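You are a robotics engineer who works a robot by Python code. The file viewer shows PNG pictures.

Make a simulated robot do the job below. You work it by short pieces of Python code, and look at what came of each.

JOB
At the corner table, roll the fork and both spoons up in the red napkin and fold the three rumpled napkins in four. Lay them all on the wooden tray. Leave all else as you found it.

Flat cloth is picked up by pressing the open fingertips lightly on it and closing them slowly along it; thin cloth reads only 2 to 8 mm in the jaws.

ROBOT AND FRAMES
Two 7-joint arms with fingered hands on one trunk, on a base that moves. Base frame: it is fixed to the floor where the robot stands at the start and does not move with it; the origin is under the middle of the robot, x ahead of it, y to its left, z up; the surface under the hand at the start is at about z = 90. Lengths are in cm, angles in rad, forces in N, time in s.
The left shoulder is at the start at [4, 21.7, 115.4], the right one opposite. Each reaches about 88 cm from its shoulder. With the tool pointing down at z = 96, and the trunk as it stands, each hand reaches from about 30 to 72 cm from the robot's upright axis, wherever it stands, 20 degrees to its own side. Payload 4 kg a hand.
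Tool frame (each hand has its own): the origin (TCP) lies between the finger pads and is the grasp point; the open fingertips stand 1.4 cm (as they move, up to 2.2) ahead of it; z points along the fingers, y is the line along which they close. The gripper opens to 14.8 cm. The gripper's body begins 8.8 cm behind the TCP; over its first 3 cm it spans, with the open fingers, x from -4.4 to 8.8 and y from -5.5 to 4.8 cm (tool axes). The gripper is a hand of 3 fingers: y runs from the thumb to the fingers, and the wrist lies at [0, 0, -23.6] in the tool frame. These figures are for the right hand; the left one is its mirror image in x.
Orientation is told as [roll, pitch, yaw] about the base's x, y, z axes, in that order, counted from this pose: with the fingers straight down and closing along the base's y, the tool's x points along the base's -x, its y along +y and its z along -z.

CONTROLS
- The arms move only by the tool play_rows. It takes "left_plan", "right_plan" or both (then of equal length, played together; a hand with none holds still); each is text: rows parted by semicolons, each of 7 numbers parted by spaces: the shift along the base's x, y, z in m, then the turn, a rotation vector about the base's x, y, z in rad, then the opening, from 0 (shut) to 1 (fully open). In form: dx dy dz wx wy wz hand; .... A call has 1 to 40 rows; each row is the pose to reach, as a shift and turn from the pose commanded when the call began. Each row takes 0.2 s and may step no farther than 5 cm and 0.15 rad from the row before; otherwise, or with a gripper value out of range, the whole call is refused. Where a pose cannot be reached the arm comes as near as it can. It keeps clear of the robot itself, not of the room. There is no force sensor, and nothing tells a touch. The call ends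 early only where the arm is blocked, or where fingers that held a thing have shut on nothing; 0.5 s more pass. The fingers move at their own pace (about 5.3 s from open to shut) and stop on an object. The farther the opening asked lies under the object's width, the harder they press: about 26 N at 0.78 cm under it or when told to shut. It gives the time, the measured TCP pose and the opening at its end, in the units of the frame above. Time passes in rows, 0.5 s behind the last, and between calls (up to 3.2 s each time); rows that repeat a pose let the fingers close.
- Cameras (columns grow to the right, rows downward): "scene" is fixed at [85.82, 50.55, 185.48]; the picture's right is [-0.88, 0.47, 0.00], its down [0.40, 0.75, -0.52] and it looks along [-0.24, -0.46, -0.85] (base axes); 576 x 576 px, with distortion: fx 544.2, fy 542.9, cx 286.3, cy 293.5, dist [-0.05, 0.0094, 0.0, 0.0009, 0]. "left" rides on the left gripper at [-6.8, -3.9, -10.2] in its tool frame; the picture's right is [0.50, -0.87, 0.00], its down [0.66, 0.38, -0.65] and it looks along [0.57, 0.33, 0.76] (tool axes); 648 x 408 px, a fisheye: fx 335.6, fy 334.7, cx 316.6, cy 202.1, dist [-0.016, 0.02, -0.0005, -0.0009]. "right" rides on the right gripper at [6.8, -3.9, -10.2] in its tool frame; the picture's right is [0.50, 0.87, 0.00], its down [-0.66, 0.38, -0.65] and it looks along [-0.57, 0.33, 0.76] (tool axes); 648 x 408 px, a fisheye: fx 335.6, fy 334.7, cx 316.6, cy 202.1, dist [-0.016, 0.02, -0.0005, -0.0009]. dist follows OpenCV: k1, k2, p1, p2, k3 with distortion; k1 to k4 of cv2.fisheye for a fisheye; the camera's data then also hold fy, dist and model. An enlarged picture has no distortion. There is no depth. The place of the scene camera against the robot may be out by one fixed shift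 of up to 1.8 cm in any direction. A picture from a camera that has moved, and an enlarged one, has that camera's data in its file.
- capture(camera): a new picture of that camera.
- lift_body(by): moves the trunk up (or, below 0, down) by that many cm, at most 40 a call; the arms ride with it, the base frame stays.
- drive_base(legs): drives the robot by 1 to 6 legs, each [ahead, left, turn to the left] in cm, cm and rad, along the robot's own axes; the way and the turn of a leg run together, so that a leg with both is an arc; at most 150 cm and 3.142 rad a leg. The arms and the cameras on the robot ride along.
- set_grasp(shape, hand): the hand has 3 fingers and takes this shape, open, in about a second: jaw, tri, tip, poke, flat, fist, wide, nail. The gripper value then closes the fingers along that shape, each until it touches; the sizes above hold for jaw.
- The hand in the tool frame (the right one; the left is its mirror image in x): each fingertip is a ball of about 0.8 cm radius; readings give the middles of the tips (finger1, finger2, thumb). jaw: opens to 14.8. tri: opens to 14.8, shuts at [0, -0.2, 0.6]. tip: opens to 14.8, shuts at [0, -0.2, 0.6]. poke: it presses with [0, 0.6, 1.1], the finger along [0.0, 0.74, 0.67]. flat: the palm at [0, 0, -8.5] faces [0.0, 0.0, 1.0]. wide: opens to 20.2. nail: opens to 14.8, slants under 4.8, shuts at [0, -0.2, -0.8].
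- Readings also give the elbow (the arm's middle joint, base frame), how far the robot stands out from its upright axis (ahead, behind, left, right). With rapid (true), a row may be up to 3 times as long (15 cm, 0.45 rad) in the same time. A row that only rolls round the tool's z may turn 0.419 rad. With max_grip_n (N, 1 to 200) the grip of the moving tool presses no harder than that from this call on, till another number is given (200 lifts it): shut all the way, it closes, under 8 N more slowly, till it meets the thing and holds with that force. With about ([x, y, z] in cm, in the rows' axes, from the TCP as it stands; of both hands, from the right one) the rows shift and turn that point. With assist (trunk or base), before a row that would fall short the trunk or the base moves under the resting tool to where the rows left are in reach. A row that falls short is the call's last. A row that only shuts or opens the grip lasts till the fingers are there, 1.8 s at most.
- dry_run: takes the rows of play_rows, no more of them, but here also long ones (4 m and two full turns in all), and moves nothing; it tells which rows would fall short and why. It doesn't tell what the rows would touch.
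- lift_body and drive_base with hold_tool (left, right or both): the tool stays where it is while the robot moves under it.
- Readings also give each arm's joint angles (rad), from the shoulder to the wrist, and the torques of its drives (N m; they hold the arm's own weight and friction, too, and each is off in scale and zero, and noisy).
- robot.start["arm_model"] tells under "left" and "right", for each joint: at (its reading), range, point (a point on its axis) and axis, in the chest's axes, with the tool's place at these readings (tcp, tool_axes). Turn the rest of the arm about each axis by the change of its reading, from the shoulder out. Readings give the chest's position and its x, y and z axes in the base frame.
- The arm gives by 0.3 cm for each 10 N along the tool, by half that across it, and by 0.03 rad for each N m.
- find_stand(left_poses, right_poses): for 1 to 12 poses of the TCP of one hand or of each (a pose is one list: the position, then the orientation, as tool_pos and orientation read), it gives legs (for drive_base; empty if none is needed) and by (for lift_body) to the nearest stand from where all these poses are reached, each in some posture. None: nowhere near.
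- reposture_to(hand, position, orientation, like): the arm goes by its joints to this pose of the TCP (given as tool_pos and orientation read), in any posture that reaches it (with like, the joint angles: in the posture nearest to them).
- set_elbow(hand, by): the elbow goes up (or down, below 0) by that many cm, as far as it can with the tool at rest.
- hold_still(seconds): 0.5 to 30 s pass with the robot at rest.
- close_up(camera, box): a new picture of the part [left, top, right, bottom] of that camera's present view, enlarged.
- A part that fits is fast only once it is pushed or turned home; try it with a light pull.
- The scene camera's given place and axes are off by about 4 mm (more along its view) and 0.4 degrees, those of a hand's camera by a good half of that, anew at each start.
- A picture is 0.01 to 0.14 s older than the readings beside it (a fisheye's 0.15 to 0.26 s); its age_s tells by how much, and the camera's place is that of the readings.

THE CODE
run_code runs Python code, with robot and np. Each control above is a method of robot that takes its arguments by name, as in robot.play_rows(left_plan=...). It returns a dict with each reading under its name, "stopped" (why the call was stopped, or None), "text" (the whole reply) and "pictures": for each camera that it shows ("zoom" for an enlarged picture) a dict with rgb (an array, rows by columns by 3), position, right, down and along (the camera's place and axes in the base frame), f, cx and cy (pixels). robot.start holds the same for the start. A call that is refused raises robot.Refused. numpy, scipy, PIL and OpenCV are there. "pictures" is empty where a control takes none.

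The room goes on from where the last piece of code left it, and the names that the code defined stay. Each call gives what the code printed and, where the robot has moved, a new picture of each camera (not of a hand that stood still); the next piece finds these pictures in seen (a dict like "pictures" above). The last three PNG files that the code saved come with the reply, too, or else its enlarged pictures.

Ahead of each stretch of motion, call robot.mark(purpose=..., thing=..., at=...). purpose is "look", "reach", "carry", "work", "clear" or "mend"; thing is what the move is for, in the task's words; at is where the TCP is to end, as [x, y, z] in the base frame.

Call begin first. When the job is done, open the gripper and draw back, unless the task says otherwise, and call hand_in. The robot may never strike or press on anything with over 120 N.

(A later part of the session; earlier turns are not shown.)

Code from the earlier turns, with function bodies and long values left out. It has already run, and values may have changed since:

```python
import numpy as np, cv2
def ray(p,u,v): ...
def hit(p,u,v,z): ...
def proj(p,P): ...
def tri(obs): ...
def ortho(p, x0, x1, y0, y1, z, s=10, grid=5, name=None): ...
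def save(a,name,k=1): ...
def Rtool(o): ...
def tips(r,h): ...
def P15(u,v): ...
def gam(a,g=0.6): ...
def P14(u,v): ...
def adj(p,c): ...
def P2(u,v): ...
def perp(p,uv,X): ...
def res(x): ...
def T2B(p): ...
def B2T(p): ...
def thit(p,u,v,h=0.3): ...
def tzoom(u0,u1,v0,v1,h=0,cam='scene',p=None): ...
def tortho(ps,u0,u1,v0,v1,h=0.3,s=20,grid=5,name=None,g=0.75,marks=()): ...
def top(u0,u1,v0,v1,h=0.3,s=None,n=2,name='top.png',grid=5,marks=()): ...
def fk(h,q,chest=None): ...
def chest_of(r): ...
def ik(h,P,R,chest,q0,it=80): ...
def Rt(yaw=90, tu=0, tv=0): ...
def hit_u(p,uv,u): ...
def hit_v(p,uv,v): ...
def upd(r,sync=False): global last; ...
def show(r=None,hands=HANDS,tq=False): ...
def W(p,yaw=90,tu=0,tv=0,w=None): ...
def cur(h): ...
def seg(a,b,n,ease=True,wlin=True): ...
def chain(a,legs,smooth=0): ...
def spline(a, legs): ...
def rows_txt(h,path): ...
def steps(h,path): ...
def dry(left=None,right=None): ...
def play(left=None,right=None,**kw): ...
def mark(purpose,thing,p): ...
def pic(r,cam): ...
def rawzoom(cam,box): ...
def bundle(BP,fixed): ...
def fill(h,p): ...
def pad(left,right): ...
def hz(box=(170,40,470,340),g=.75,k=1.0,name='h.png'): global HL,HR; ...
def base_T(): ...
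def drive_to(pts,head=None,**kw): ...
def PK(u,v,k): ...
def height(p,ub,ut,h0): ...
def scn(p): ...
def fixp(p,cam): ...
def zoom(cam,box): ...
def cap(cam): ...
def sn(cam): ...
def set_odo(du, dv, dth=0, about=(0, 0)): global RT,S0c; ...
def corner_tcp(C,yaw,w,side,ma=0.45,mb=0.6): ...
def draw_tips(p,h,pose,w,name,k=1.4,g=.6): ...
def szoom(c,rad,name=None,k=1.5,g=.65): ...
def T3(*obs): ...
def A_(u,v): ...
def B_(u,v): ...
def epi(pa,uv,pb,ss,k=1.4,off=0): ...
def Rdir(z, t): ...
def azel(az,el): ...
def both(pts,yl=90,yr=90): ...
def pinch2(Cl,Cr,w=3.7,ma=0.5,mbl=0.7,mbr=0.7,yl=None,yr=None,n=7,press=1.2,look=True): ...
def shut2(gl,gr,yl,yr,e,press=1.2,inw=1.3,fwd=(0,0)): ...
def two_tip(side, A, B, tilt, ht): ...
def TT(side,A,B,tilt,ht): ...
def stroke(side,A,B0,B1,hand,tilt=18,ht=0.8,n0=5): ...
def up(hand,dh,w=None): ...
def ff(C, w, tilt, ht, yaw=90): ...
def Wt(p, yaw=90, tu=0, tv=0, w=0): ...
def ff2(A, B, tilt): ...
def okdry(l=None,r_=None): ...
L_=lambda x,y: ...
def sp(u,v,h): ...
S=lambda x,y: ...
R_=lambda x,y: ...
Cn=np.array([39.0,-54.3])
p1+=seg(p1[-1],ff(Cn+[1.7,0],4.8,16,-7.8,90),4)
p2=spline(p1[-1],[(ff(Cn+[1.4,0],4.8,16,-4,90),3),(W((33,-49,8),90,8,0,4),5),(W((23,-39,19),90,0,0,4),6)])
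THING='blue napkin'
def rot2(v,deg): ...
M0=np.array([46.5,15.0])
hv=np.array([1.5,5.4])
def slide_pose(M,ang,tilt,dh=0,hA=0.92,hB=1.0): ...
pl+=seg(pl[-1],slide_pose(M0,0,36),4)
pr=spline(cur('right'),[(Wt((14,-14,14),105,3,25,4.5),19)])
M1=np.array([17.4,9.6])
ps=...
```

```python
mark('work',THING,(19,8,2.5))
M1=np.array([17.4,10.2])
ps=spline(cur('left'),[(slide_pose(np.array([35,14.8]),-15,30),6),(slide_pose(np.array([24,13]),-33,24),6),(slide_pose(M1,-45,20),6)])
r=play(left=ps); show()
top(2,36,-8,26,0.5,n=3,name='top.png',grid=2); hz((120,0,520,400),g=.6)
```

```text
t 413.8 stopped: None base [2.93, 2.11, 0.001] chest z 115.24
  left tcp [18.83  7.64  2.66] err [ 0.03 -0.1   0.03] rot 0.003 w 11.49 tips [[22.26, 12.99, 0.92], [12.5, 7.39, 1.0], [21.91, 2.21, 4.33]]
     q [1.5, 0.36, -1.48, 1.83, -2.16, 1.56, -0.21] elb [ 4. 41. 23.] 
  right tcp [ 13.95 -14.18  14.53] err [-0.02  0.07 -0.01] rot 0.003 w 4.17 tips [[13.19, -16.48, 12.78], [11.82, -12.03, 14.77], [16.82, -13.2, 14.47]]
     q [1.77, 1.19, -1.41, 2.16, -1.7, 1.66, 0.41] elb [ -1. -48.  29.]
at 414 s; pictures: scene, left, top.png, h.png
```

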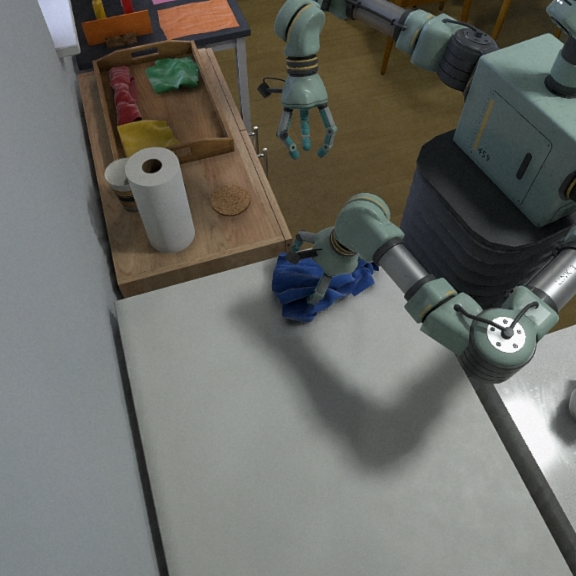

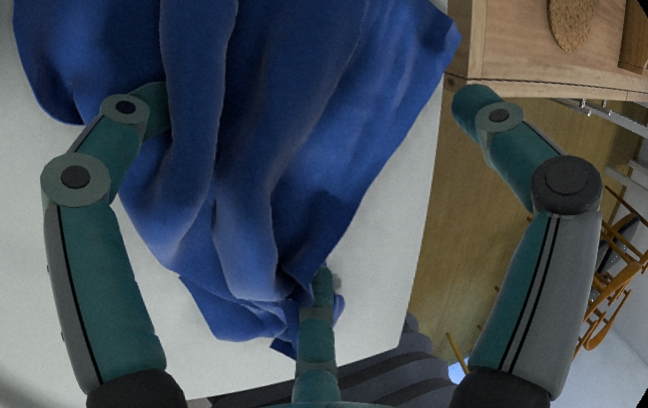

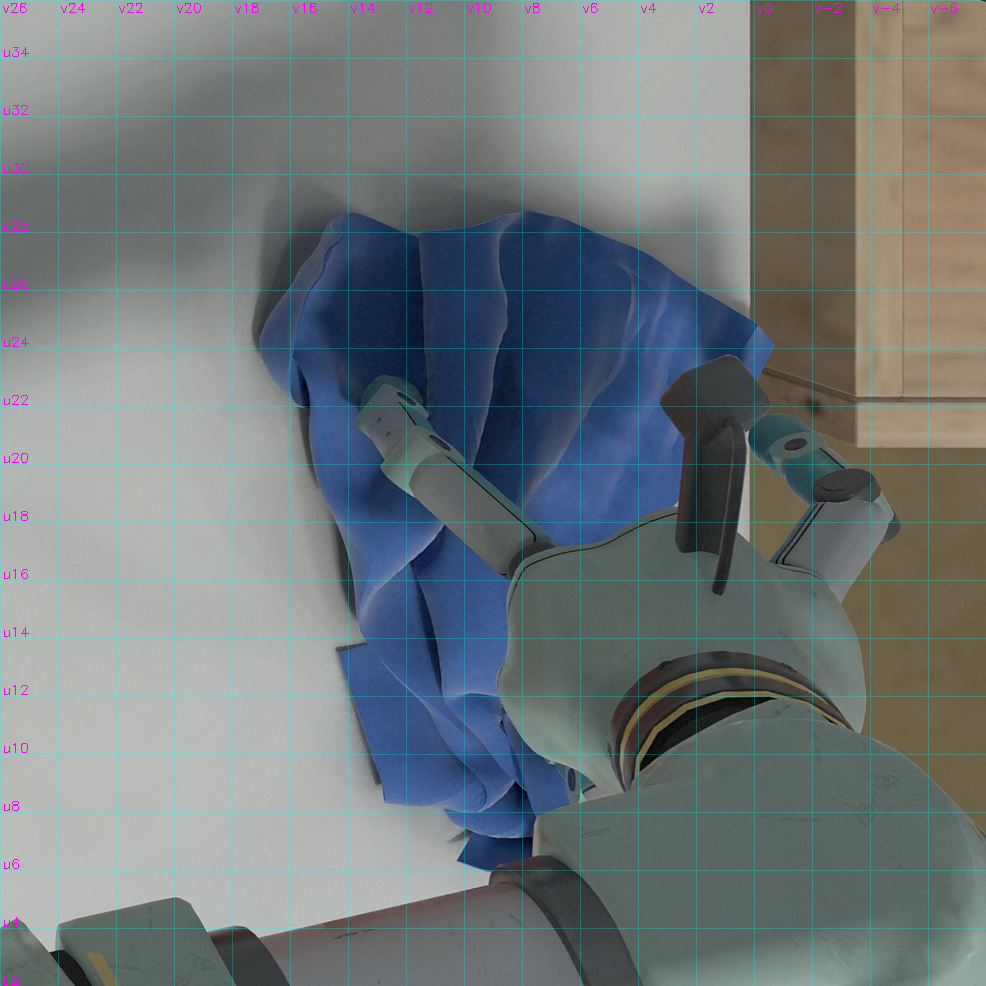

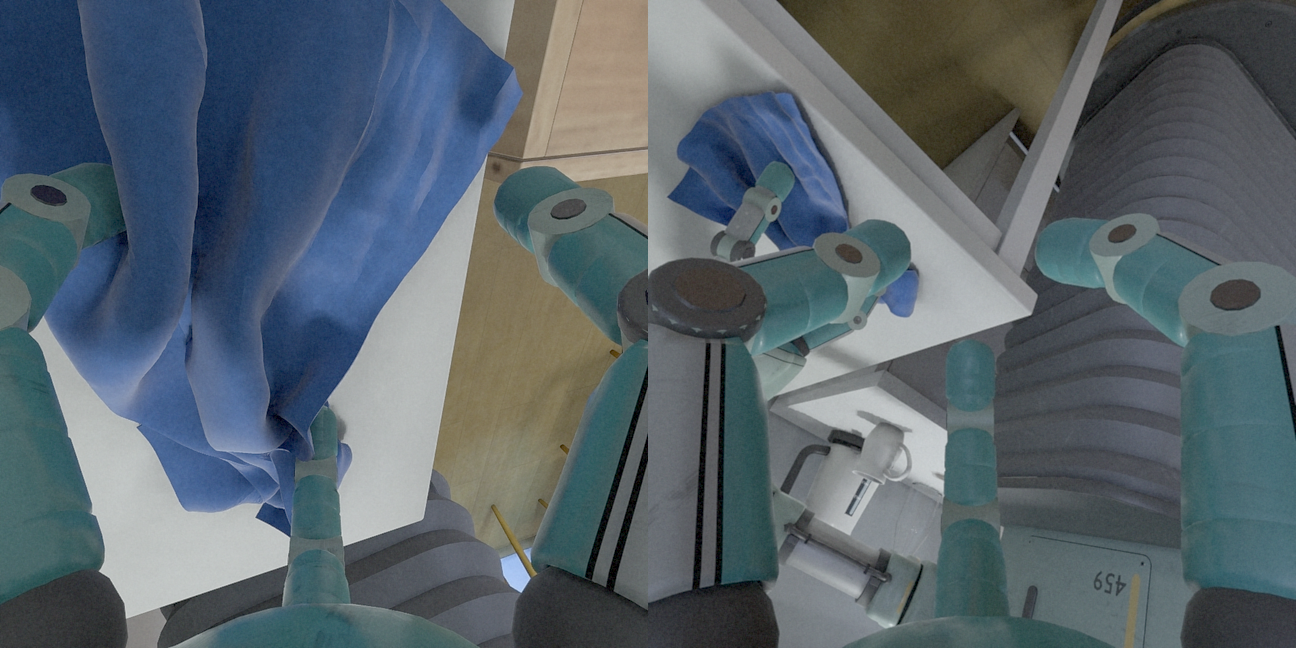

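```python
M2=M1+[-2.6,-2.3]
p1=seg(cur('left'),slide_pose(M2,-46,20),4)
pl=p1+spline(p1[-1],[(slide_pose(M2+[0,.5],-46,20,4.8),3),(Wt((23,12,8),62,6,-8,7),6),(Wt((24.5,15,6.5),75,4,-10,4),6)])
pr=[cur('right')]*4+spline(cur('right'),[(Wt((17,-11,8),115,2,42,4.5),8),(Wt((20.5,-6,1.8),124,0,58,4.5),7)])
mark('reach',THING,(25,13,2))
if okdry(pl,pr):
    r=play(pl,pr); show()
    top(10,32,-8,20,0.5,n=3,name='top.png',grid=2); hz((140,20,500,380),g=.6)
```

```text
left 19 rows, max step 2.08 cm 0.101 rad
right 19 rows, max step 1.39 cm 0.045 rad
every row is in reach
left fingertips at the last pose, as now bent (base frame): [[57.3, 12.1, 95.4], [52.6, 1.9, 97.1], [63.9, 3.1, 97.3]]
right fingertips at the last pose, as now bent (base frame): [[50.6, -16.0, 89.4], [48.1, -13.2, 93.0], [53.3, -13.9, 93.3]]
t 418.4 stopped: None base [2.93, 2.11, 0.001] chest z 115.28
  left tcp [24.48 15.04  7.1 ] err [ 0.02 -0.06  0.01] rot 0.003 w 3.84 tips [[23.82, 17.57, 6.01], [22.57, 13.06, 6.76], [27.2, 14.25, 6.82]]
     q [1.61, 0.36, -1.46, 1.49, -2.09, 1.83, 0.14] elb [ 4. 40. 27.] 
  right tcp [20.44 -6.42  2.11] err [-0.06  0.08 -0.01] rot 0.002 w 4.17 tips [[20.59, -7.5, -0.68], [17.74, -5.26, 2.87], [22.87, -4.99, 3.24]]
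     q [1.16, 1.11, -1.36, 1.85, -1.18, 0.91, -0.35] elb [  0. -46.  18.]
at 418 s; pictures: scene, right, left, top.png, h.png
```

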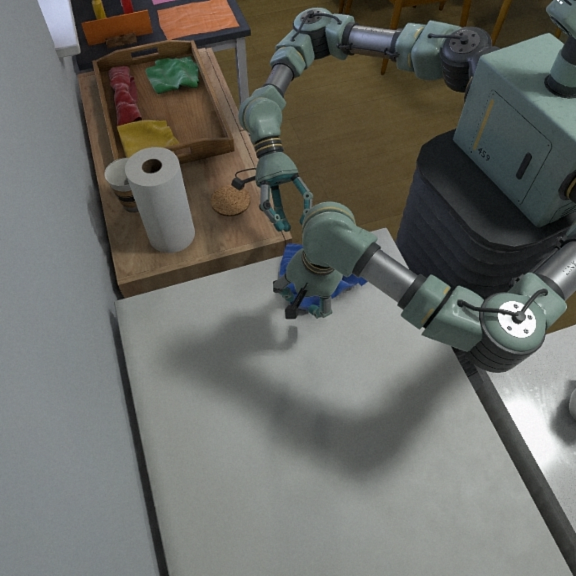

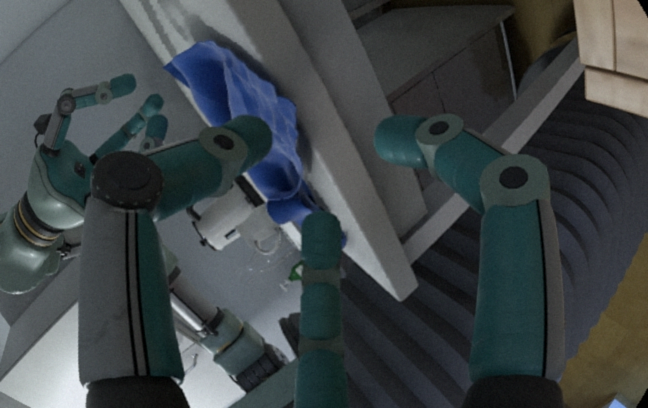

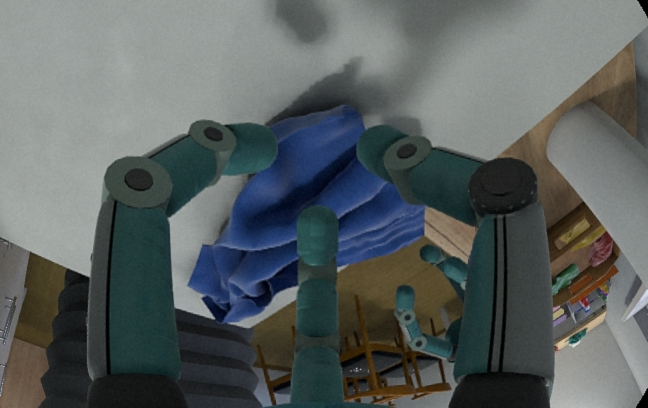

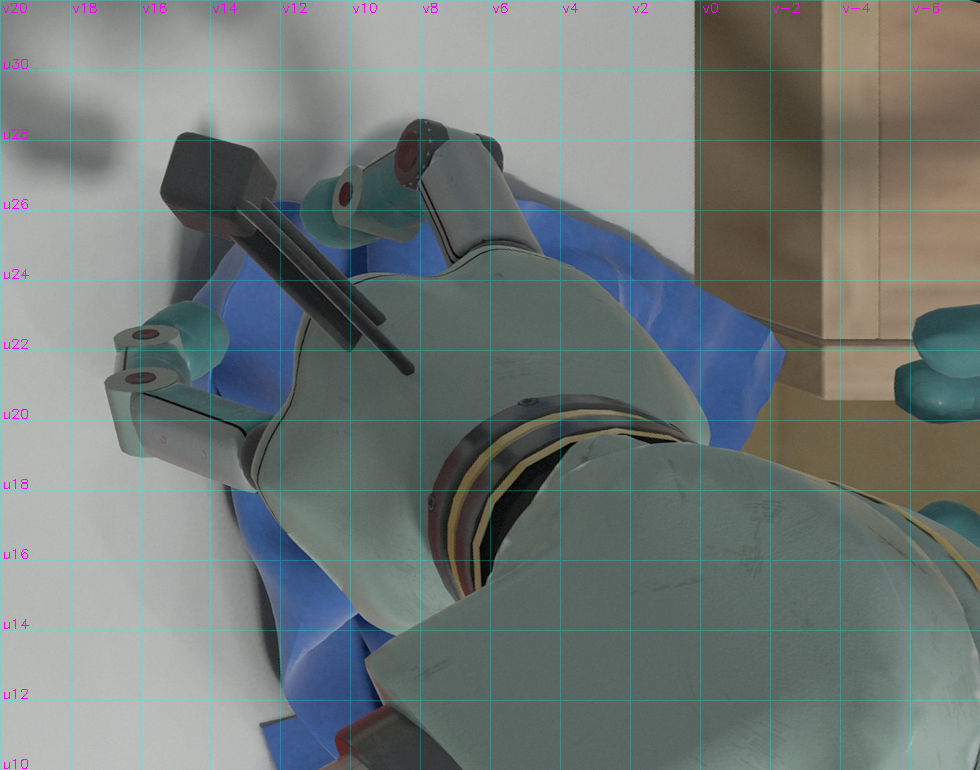

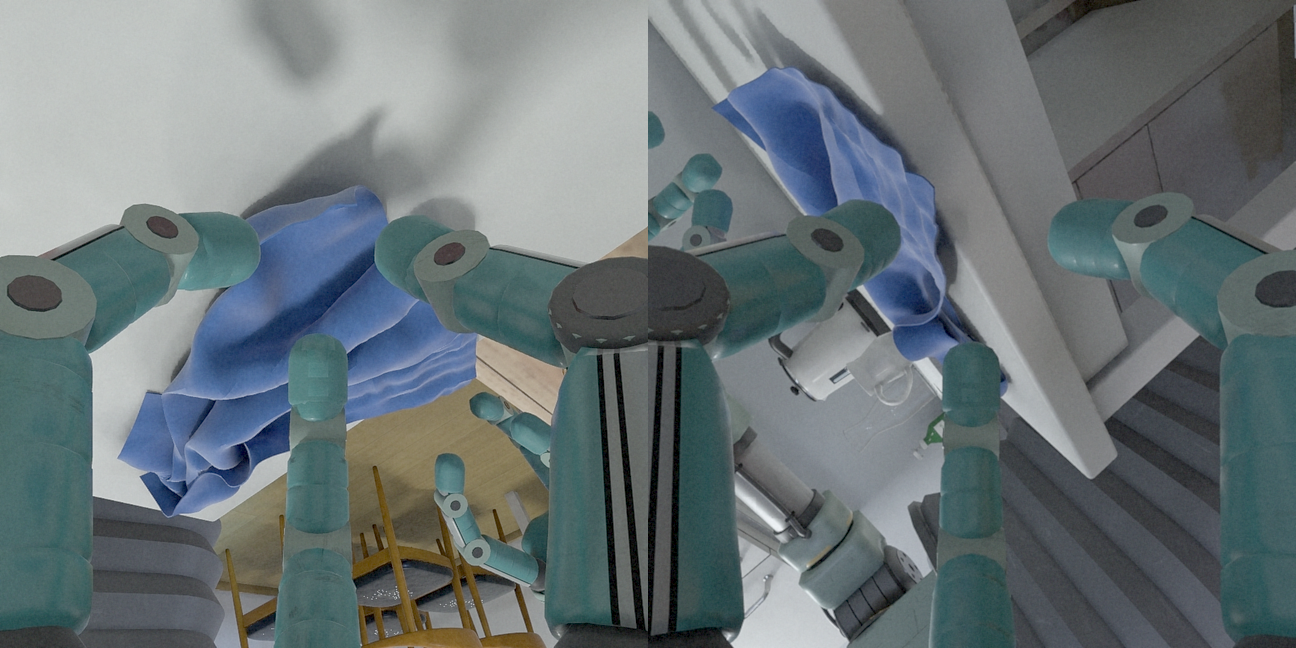

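```python
ZB=szoom((22,6,1),12)
HL=zoom('left',(255,80,395,220)); save(gam(HL['rgb'],.55),'hl.png',1.4)
HR=zoom('right',(150,20,330,200)); save(gam(HR['rgb'],.55),'hr.png',1.4)
HLb=zoom('left',(340,170,460,290)); save(gam(HLb['rgb'],.55),'hlb.png',1.0)
```

```text
at 418 s; pictures: hl.png, hr.png, hlb.png
```

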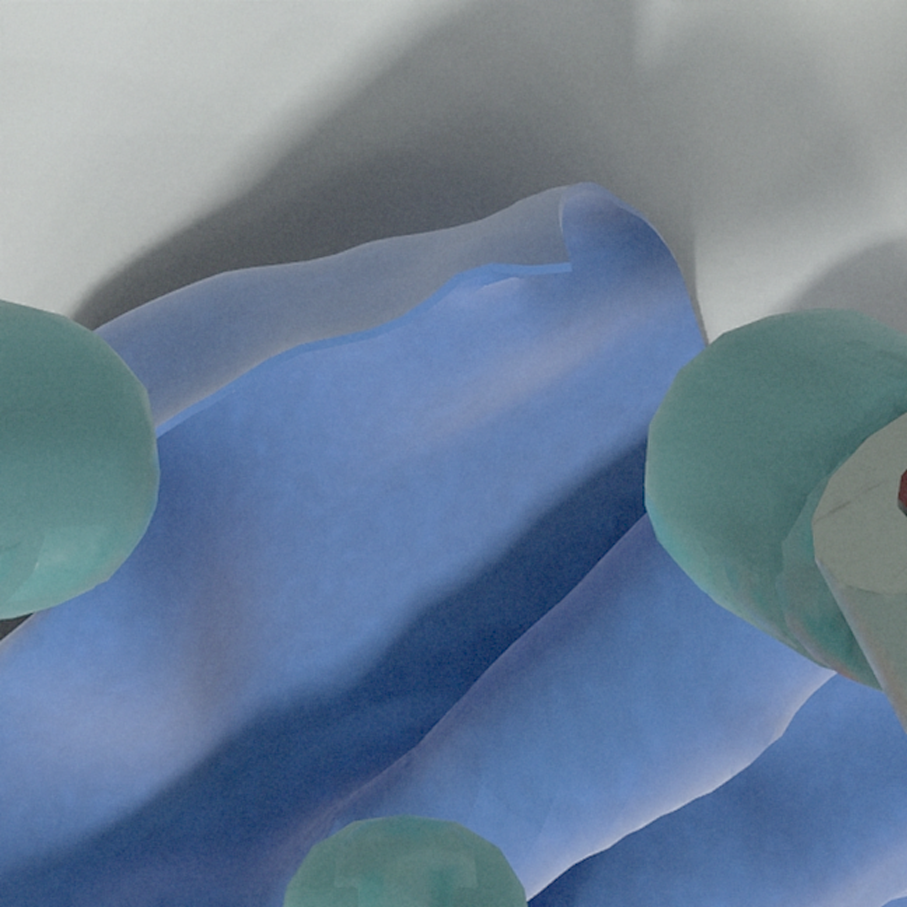

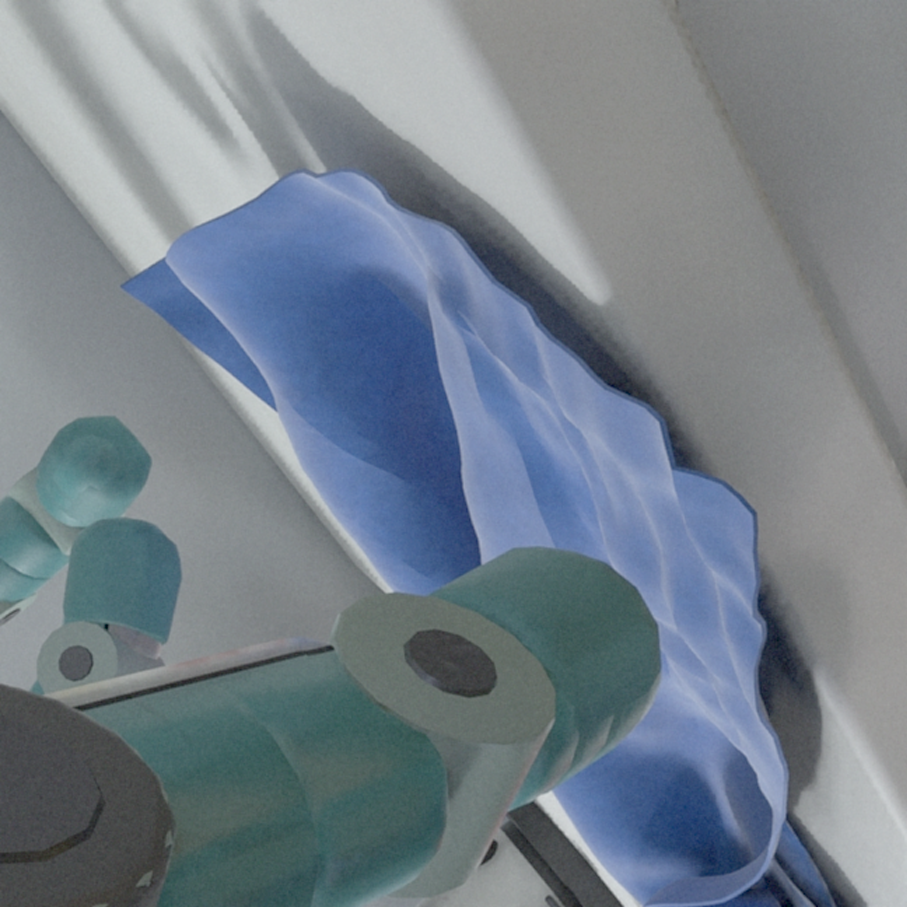

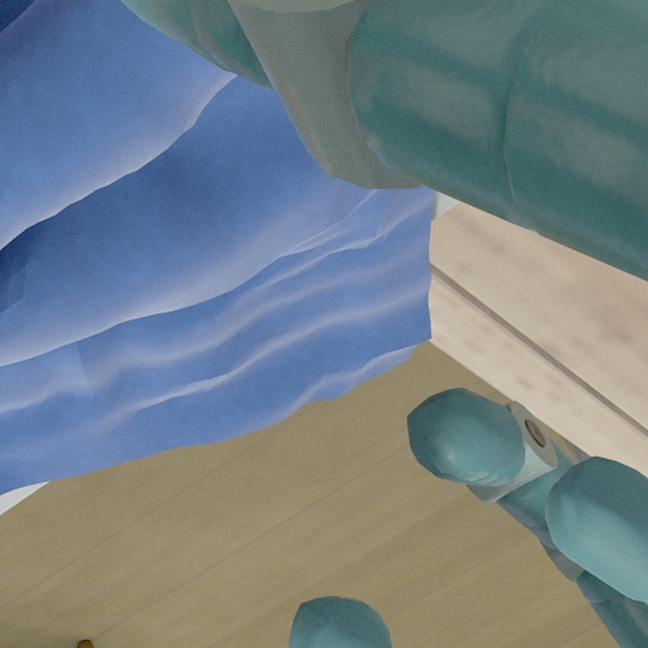

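```python
def sp2(u,v,h): return (ZB,*proj(ZB,T2B((u,v,h)))[0])
print('B2',T3((HL,*PK(571,270,1.4)),(HR,*PK(121,286,1.4))))
print('B1',T3(sp2(21.95,-2.45,0.5),(HLb,430,339)), T3(sp2(21.95,-2.45,0.5),(HLb,430,339),(HR,*PK(757,515,1.4))),T3(sp2(21.95,-2.45,0.5),(HLb,430,339),(HR,*PK(675,468,1.4))))
for hh in (1.8,2.4,3.0): print(hh,[np.round(thit(HL,*PK(*px,1.4),hh),2) for px in [(571,270),(470,272),(300,350),(160,432)]])
for hh in (0.5,1.0): print('base of curl',hh,[np.round(thit(HL,*PK(*px,1.4),hh),2) for px in [(585,183),(480,222),(230,272),(690,290)]])
print('ridge',[np.round(thit(HL,*PK(*px,1.4),2.0),2) for px in [(640,520),(430,735)]], B2T(HL['position']))
```

```text
B2 (array([26.3, 14.2,  3.6]), array([0.01, 0.01]))
B1 (array([22.06, -2.95, -0.15]), array([0.26, 0.26])) (array([22.08, -2.65,  0.21]), array([0.2 , 0.36, 0.17])) (array([22.44, -2.05,  0.68]), array([0.46, 0.25, 0.25]))
1.8 [array([25.86, 13.07,  1.8 ]), array([25.3 , 13.73,  1.8 ]), array([23.86, 14.32,  1.8 ]), array([22.51, 14.7 ,  1.8 ])]
2.4 [array([26.  , 13.45,  2.4 ]), array([25.46, 14.08,  2.4 ]), array([24.08, 14.64,  2.4 ]), array([22.79, 15.01,  2.4 ])]
3.0 [array([26.14, 13.83,  3.  ]), array([25.63, 14.43,  3.  ]), array([24.31, 14.97,  3.  ]), array([23.07, 15.32,  3.  ])]
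base of curl 0.5 [array([26.2 , 12.81,  0.5 ]), array([25.34, 13.26,  0.5 ]), array([23.56, 14.64,  0.5 ]), array([26.14, 11.22,  0.5 ])]
base of curl 1.0 [array([26.3 , 13.11,  1.  ]), array([25.46, 13.54,  1.  ]), array([23.74, 14.88,  1.  ]), array([26.24, 11.56,  1.  ])]
ridge [array([24.6 , 10.73,  2.  ]), array([21.54, 10.38,  2.  ])] [29.31449385 22.240652   16.41511116]
at 418 s; pictures: none, as the robot has not moved
```

```python
SL=(25.25,14.5,2.2)
pl=spline(cur('left'),[(Wt((25.25,14.6,5.2),102,0,0,3.7),5),(Wt(SL,102,0,0,3.7),4)])
pr=spline(cur('right'),[(Wt((21.3,-3.4,0.8),126,0,58,4.2),5),(Wt((21.45,-0.7,0.65),126,0,58,4.2),4)])
if okdry(pl,pr):
    r=play(pl,pr); show(); hz((190,40,450,300),g=.55)
```

```text
left 9 rows, max step 0.94 cm 0.101 rad
right 9 rows, max step 0.73 cm 0.007 rad
every row is in reach
left fingertips at the last pose, as now bent (base frame): [[57.2, 7.4, 92.3], [57.4, 2.6, 92.3], [61.5, 5.2, 92.3]]
right fingertips at the last pose, as now bent (base frame): [[52.5, -10.9, 88.2], [49.8, -8.2, 91.8], [55.0, -8.7, 92.3]]
t 421.3 stopped: None base [2.93, 2.11, 0.001] chest z 115.28
  left tcp [25.28 14.45  2.74] err [ 0.03 -0.05 -0.06] rot 0.004 w 3.72 tips [[23.45, 16.51, 2.08], [24.4, 11.93, 2.04], [27.88, 14.95, 2.2]]
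     q [1.59, 0.22, -1.56, 1.33, -2.19, 1.94, 0.53] elb [ 6. 36. 26.] 
  right tcp [21.42 -1.14  0.91] err [-0.03  0.07 -0.06] rot 0.004 w 4.05 tips [[21.85, -2.14, -1.94], [18.67, -0.04, 1.6], [23.87, 0.32, 2.03]]
     q [1.17, 0.98, -1.39, 1.83, -1.26, 0.83, -0.25] elb [  4. -43.  17.]
at 421 s; pictures: scene, right, left, h.png
```

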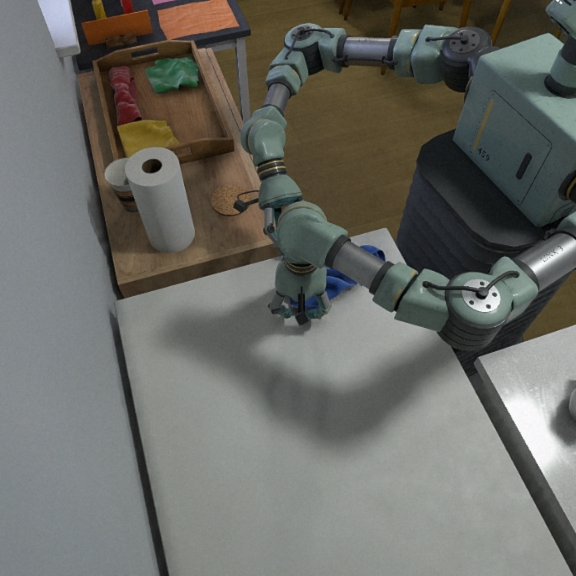

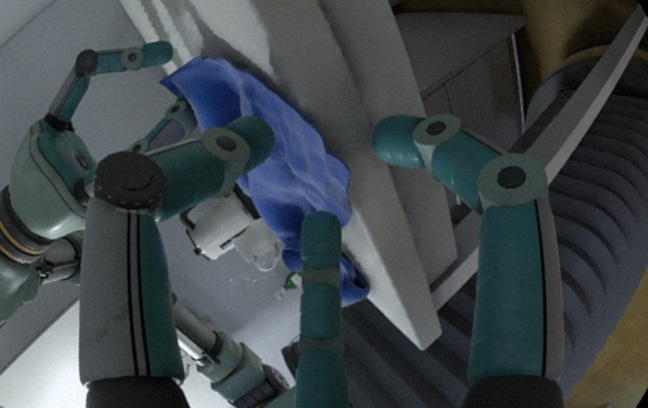

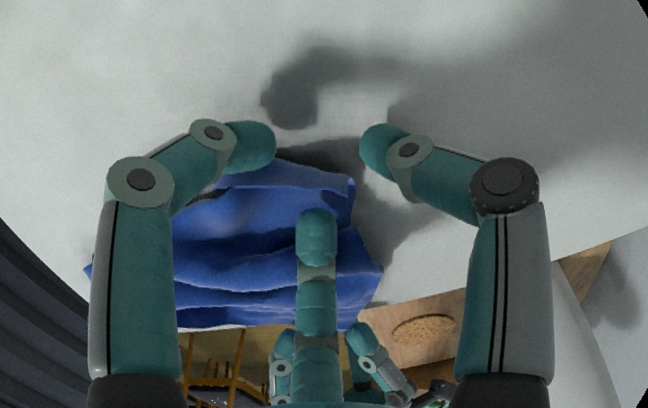

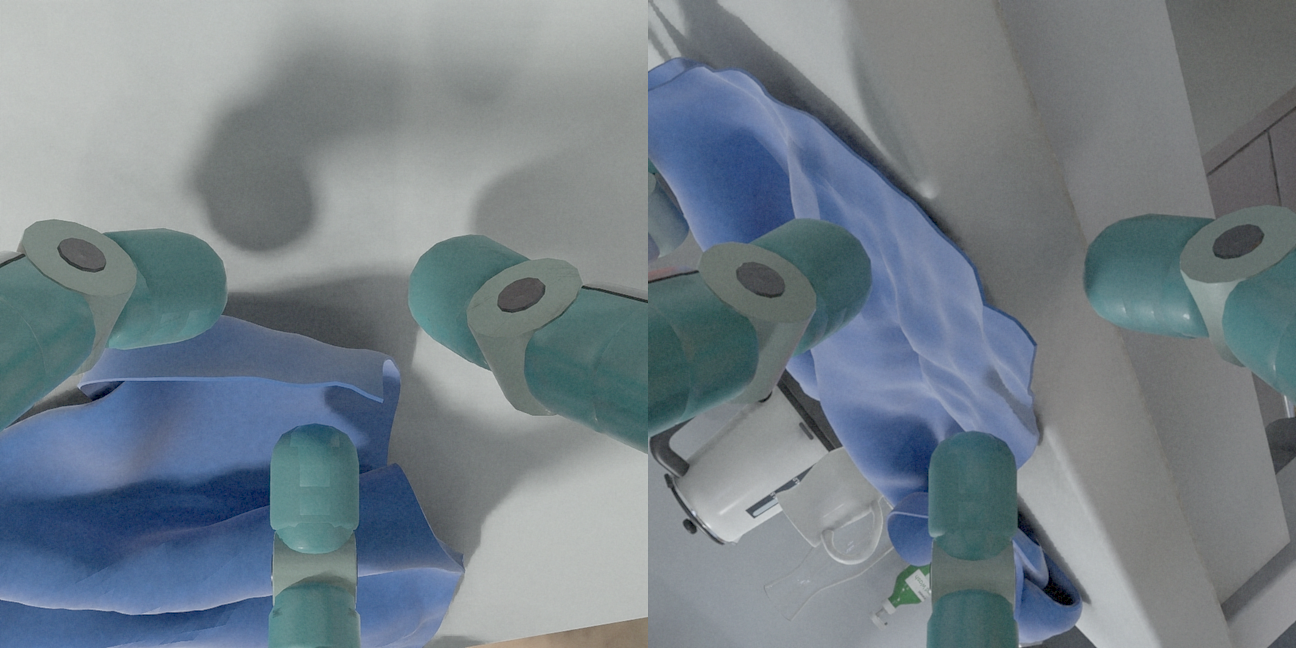

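```python
print('B1',np.round(hit_v(HR,(1033-648,345),-2.75),2),np.round(thit(HR,1033-648,345,0.0),2), (proj(HR,T2B((22.1,-2.75,0.1)))[0]+[648,0]).round())
print('B2',proj(HL,T2B((26.3,14.2,3.6)))[0].round(), np.round(thit(HL,383,400,3.6),2),np.round(thit(HL,383,400,3.0),2))
aL=cur('left'); bL=Wt((25.15,14.3,2.1),102,0,0,0)
aR=cur('right'); bR=Wt((21.5,-0.85,0.85),126,0,58,0)
pl=[(aL[0]+(bL[0]-aL[0])*min(1,s),bL[1],0) for s in np.arange(1,10)/6]
pr=[(aR[0]+(bR[0]-aR[0])*min(1,s),bR[1],0) for s in np.arange(1,10)/6]
r=play(pl,pr,max_grip_n=7); show(); hz((190,40,450,300),g=.55)
```

```text
B1 [22.1  -2.75  0.36] [21.41 -1.84  0.  ] [1046.  335.]
B2 [377. 398.] [26.38 14.13  3.6 ] [26.29 13.63  3.  ]
t 425.3 stopped: None base [2.93, 2.11, 0.001] chest z 115.28
  left tcp [25.2  14.27  2.67] err [ 0.05 -0.03 -0.03] rot 0.004 w 0.0 tips [[24.71, 14.89, 1.85], [24.77, 13.45, 1.78], [25.87, 14.32, 1.78]]
     q [1.59, 0.21, -1.56, 1.33, -2.19, 1.94, 0.54] elb [ 6. 35. 26.] 
  right tcp [21.48 -1.34  1.08] err [-0.02  0.02 -0.09] rot 0.004 w 0.0 tips [[21.54, -1.15, -0.28], [20.93, -0.62, 0.88], [22.01, -0.4, 0.97]]
     q [1.18, 0.98, -1.38, 1.83, -1.25, 0.84, -0.26] elb [  3. -43.  17.]
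at 425 s; pictures: scene, right, left, h.png
```

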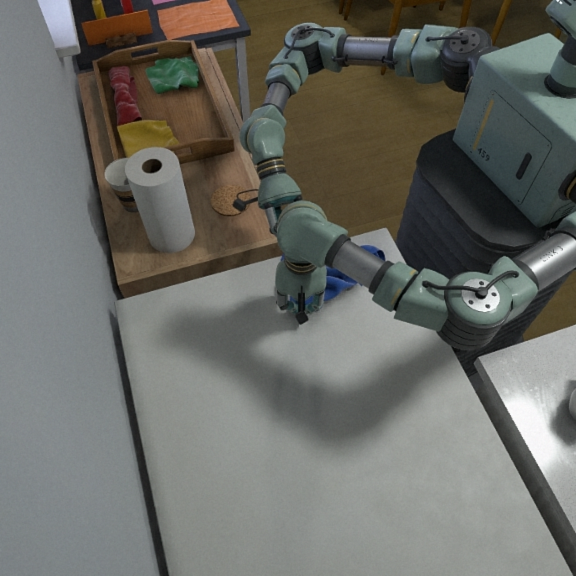

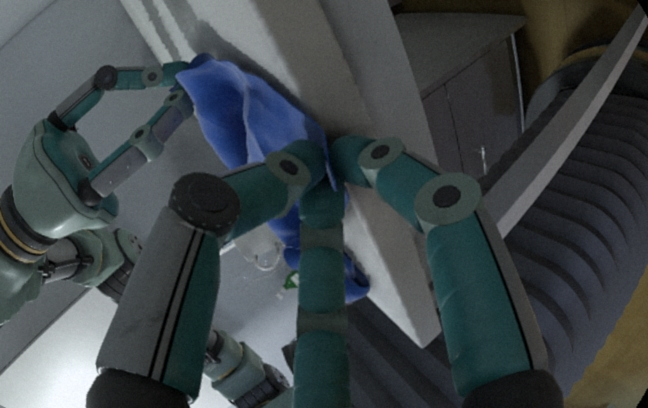

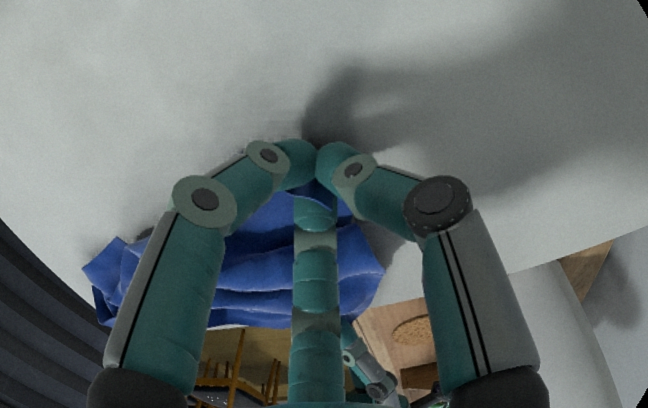

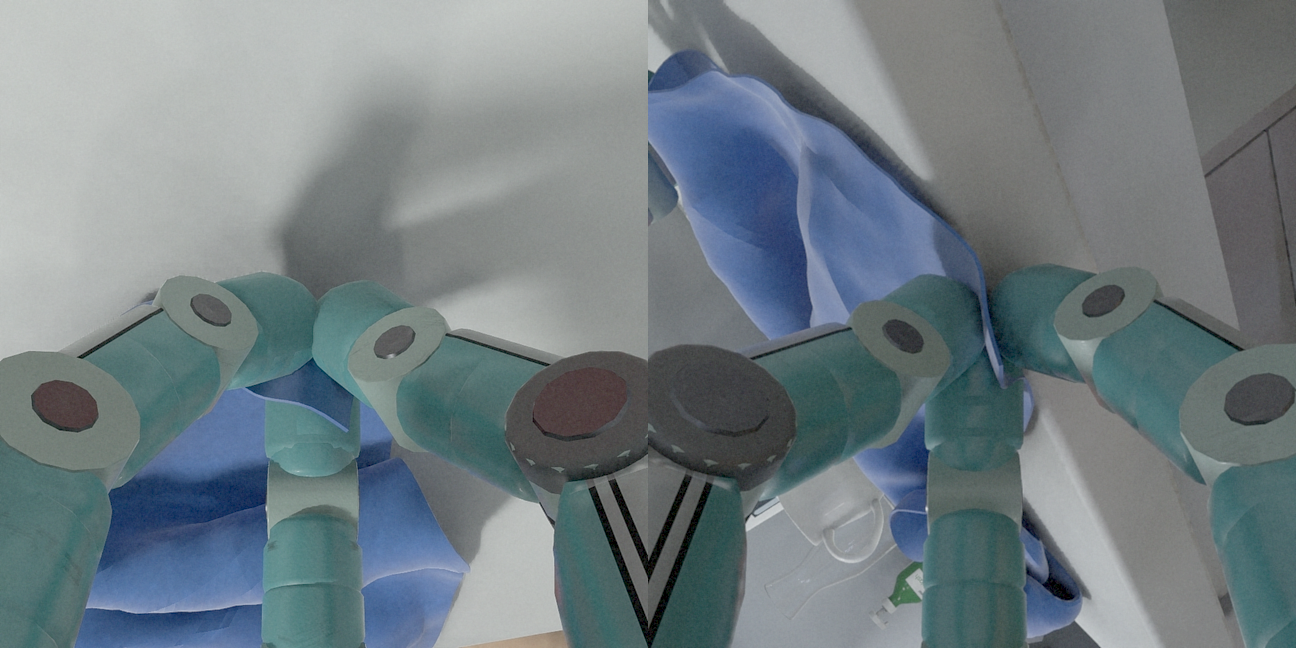

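```python
mark('work',THING,(9,23,33))
pl=spline(cur('left'),[(W((24.3,16.5,11),88,0,0,0),5),(W((18.5,20.5,23),66,3,0,0),6),(W((9,22.8,33),48,5,0,0),7)])
pr=spline(cur('right'),[(W((22,-1.8,10),140,0,36,0),5),(W((18,-0.2,23),170,3,12,0),6),(W((9,0.8,33),195,5,0,0),7)])
if okdry(pl,pr):
    r=play(pl,pr); show()
    ZB=szoom((9,12,20),20,name='y.png',k=1.6,g=.55); hz((100,0,540,408),g=.6)
```

```text
left 18 rows, max step 2.51 cm 0.065 rad
right 18 rows, max step 2.47 cm 0.114 rad
every row is in reach
left fingertips at the last pose, as now bent (base frame): [[44.3, 16.6, 122.3], [43.2, 15.8, 122.1], [44.5, 15.3, 122.3]]
right fingertips at the last pose, as now bent (base frame): [[41.4, -6.3, 122.3], [40.0, -6.2, 122.4], [40.4, -5.1, 122.3]]
t 430.4 stopped: None base [2.93, 2.11, 0.001] chest z 115.21
  left tcp [ 8.97 22.8  33.01] err [-0.03  0.    0.01] rot 0.003 w 0.0 tips [[9.43, 23.54, 32.23], [8.11, 22.66, 32.15], [9.49, 22.29, 32.16]]
     q [2.28, 0.55, -1.51, 1.71, -1.84, 2.33, -0.49] elb [-7. 45. 47.] 
  right tcp [ 8.87  0.85 33.08] err [-0.13  0.05  0.08] rot 0.007 w 0.0 tips [[9.94, 0.55, 32.28], [8.54, 0.42, 32.33], [8.77, 1.46, 32.24]]
     q [2.42, 0.43, -1.64, 1.75, -1.56, 2.1, -1.05] elb [  3. -26.  51.]
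at 431 s; pictures: scene, right, left, y.png, h.png
```

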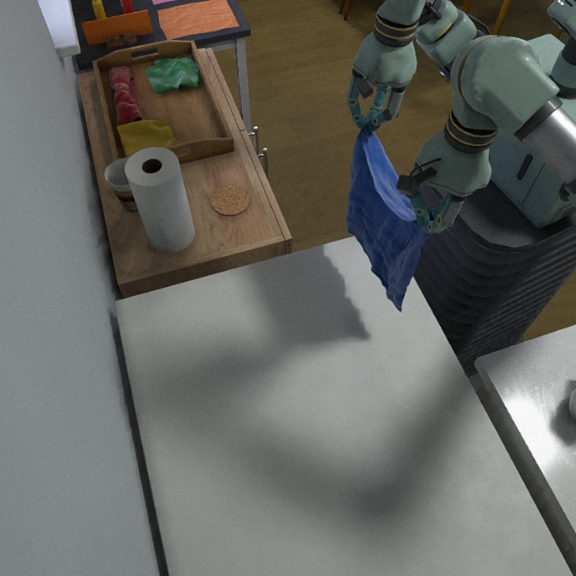

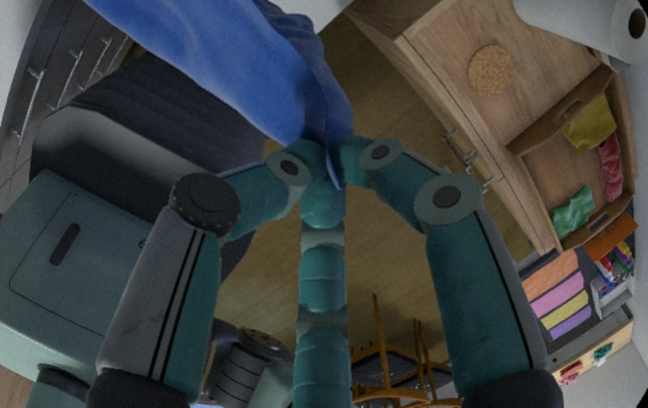

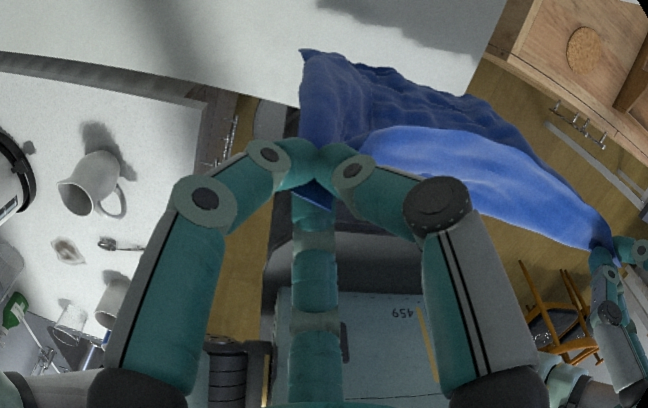

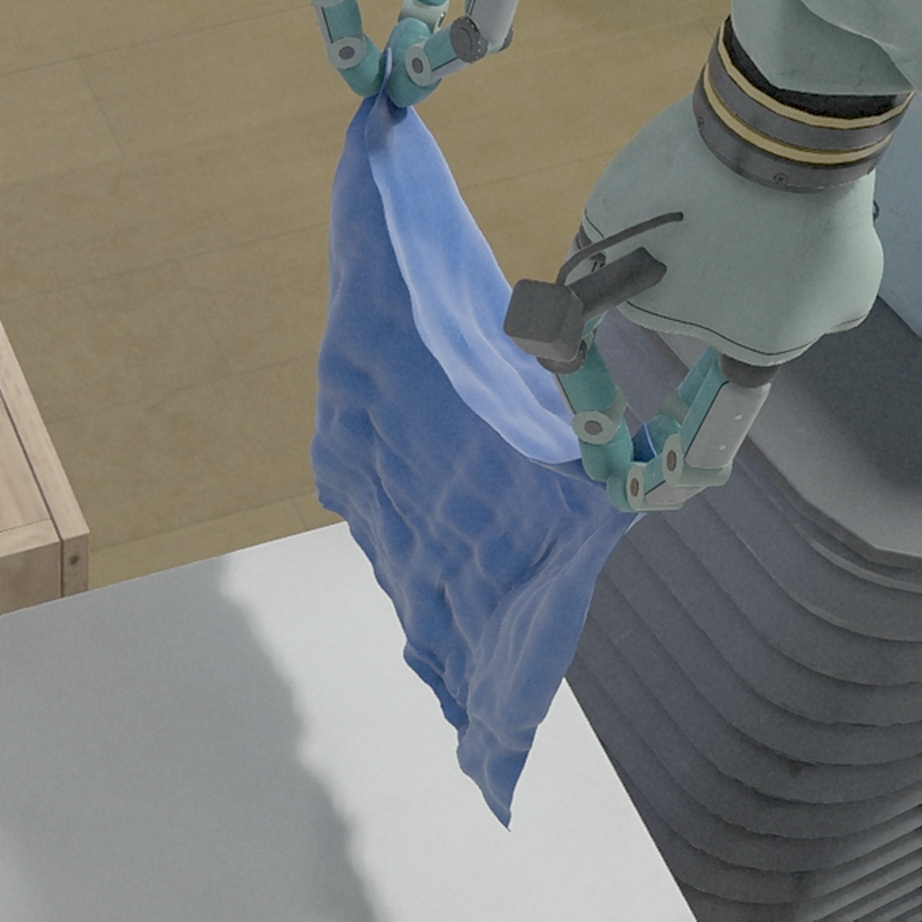

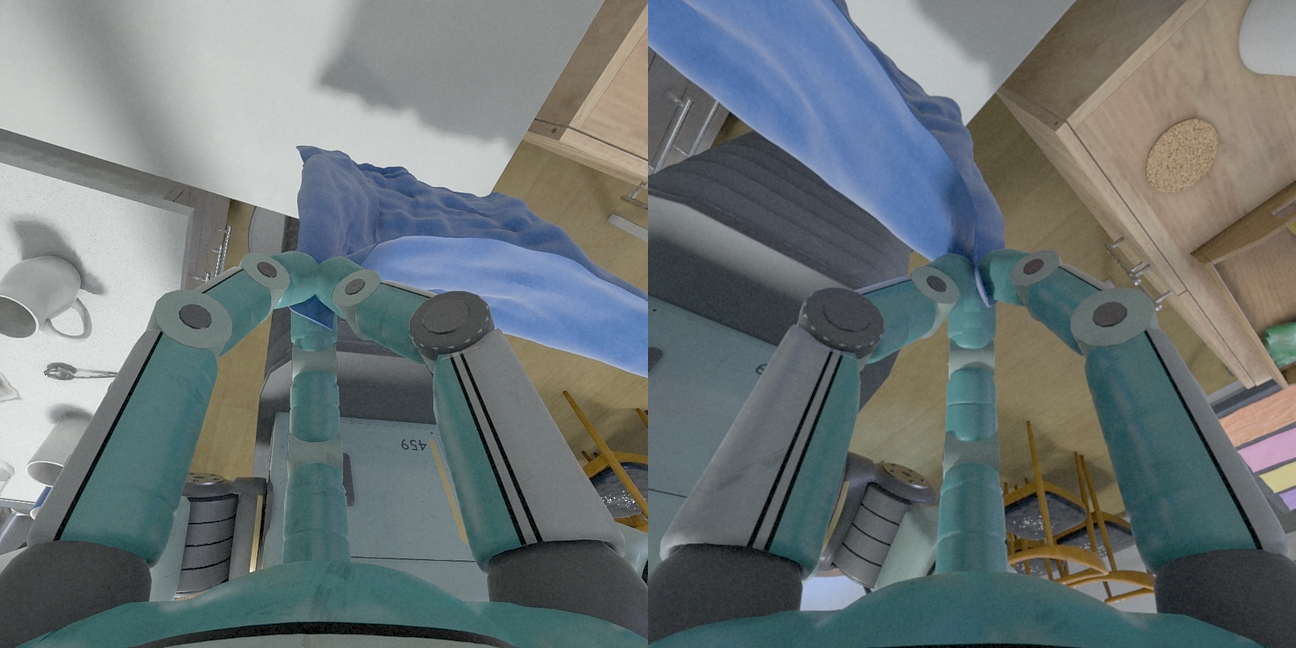

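```python
pl,pr=both([(-2.6,10.9,11.85,30.5,0,0,0,6),(-2.8,10.6,11.95,17,-7,0,0,6),(0.5,10.5,11.95,8.5,-6,0,0,4),(6,10.5,11.95,5.0,-1,0,0,4),(16,10.5,11.95,4.5,5,0,0,5),(29.5,10.5,11.95,6.5,10,0,0,8)],yl=48,yr=195)
mark('work',THING,(29.5,22.5,6.5))
if okdry(pl,pr):
    r=play(pl,pr); show()
    top(-3,35,-9,31,0.3,n=3,name='top.png',grid=2); hz((60,0,600,408),g=.6)
```

```text
left 33 rows, max step 2.85 cm 0.022 rad
right 33 rows, max step 2.88 cm 0.022 rad
every row is in reach
left fingertips at the last pose, as now bent (base frame): [[64.7, 13.0, 95.9], [63.4, 12.3, 95.5], [64.7, 11.7, 95.9]]
right fingertips at the last pose, as now bent (base frame): [[61.4, -11.8, 95.9], [59.9, -11.7, 95.9], [60.3, -10.7, 95.8]]
t 438.9 stopped: None base [2.93, 2.11, 0.001] chest z 115.28
  left tcp [29.53 22.47  6.49] err [ 0.03  0.02 -0.01] rot 0.004 w 0.0 tips [[30.05, 23.22, 5.75], [28.75, 22.33, 5.56], [30.1, 22.04, 5.94]]
     q [1.7, 0.37, -1.65, 1.37, -2.12, 1.74, -0.43] elb [ 4. 41. 30.] 
  right tcp [29.42 -1.41  6.53] err [-0.08  0.04  0.03] rot 0.002 w 0.0 tips [[30.56, -1.72, 5.84], [29.16, -1.85, 5.75], [29.4, -0.8, 5.69]]
     q [1.92, 0.45, -1.97, 1.59, -1.87, 1.5, -1.02] elb [ 12. -26.  36.]
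at 439 s; pictures: scene, right, left, top.png, h.png
```

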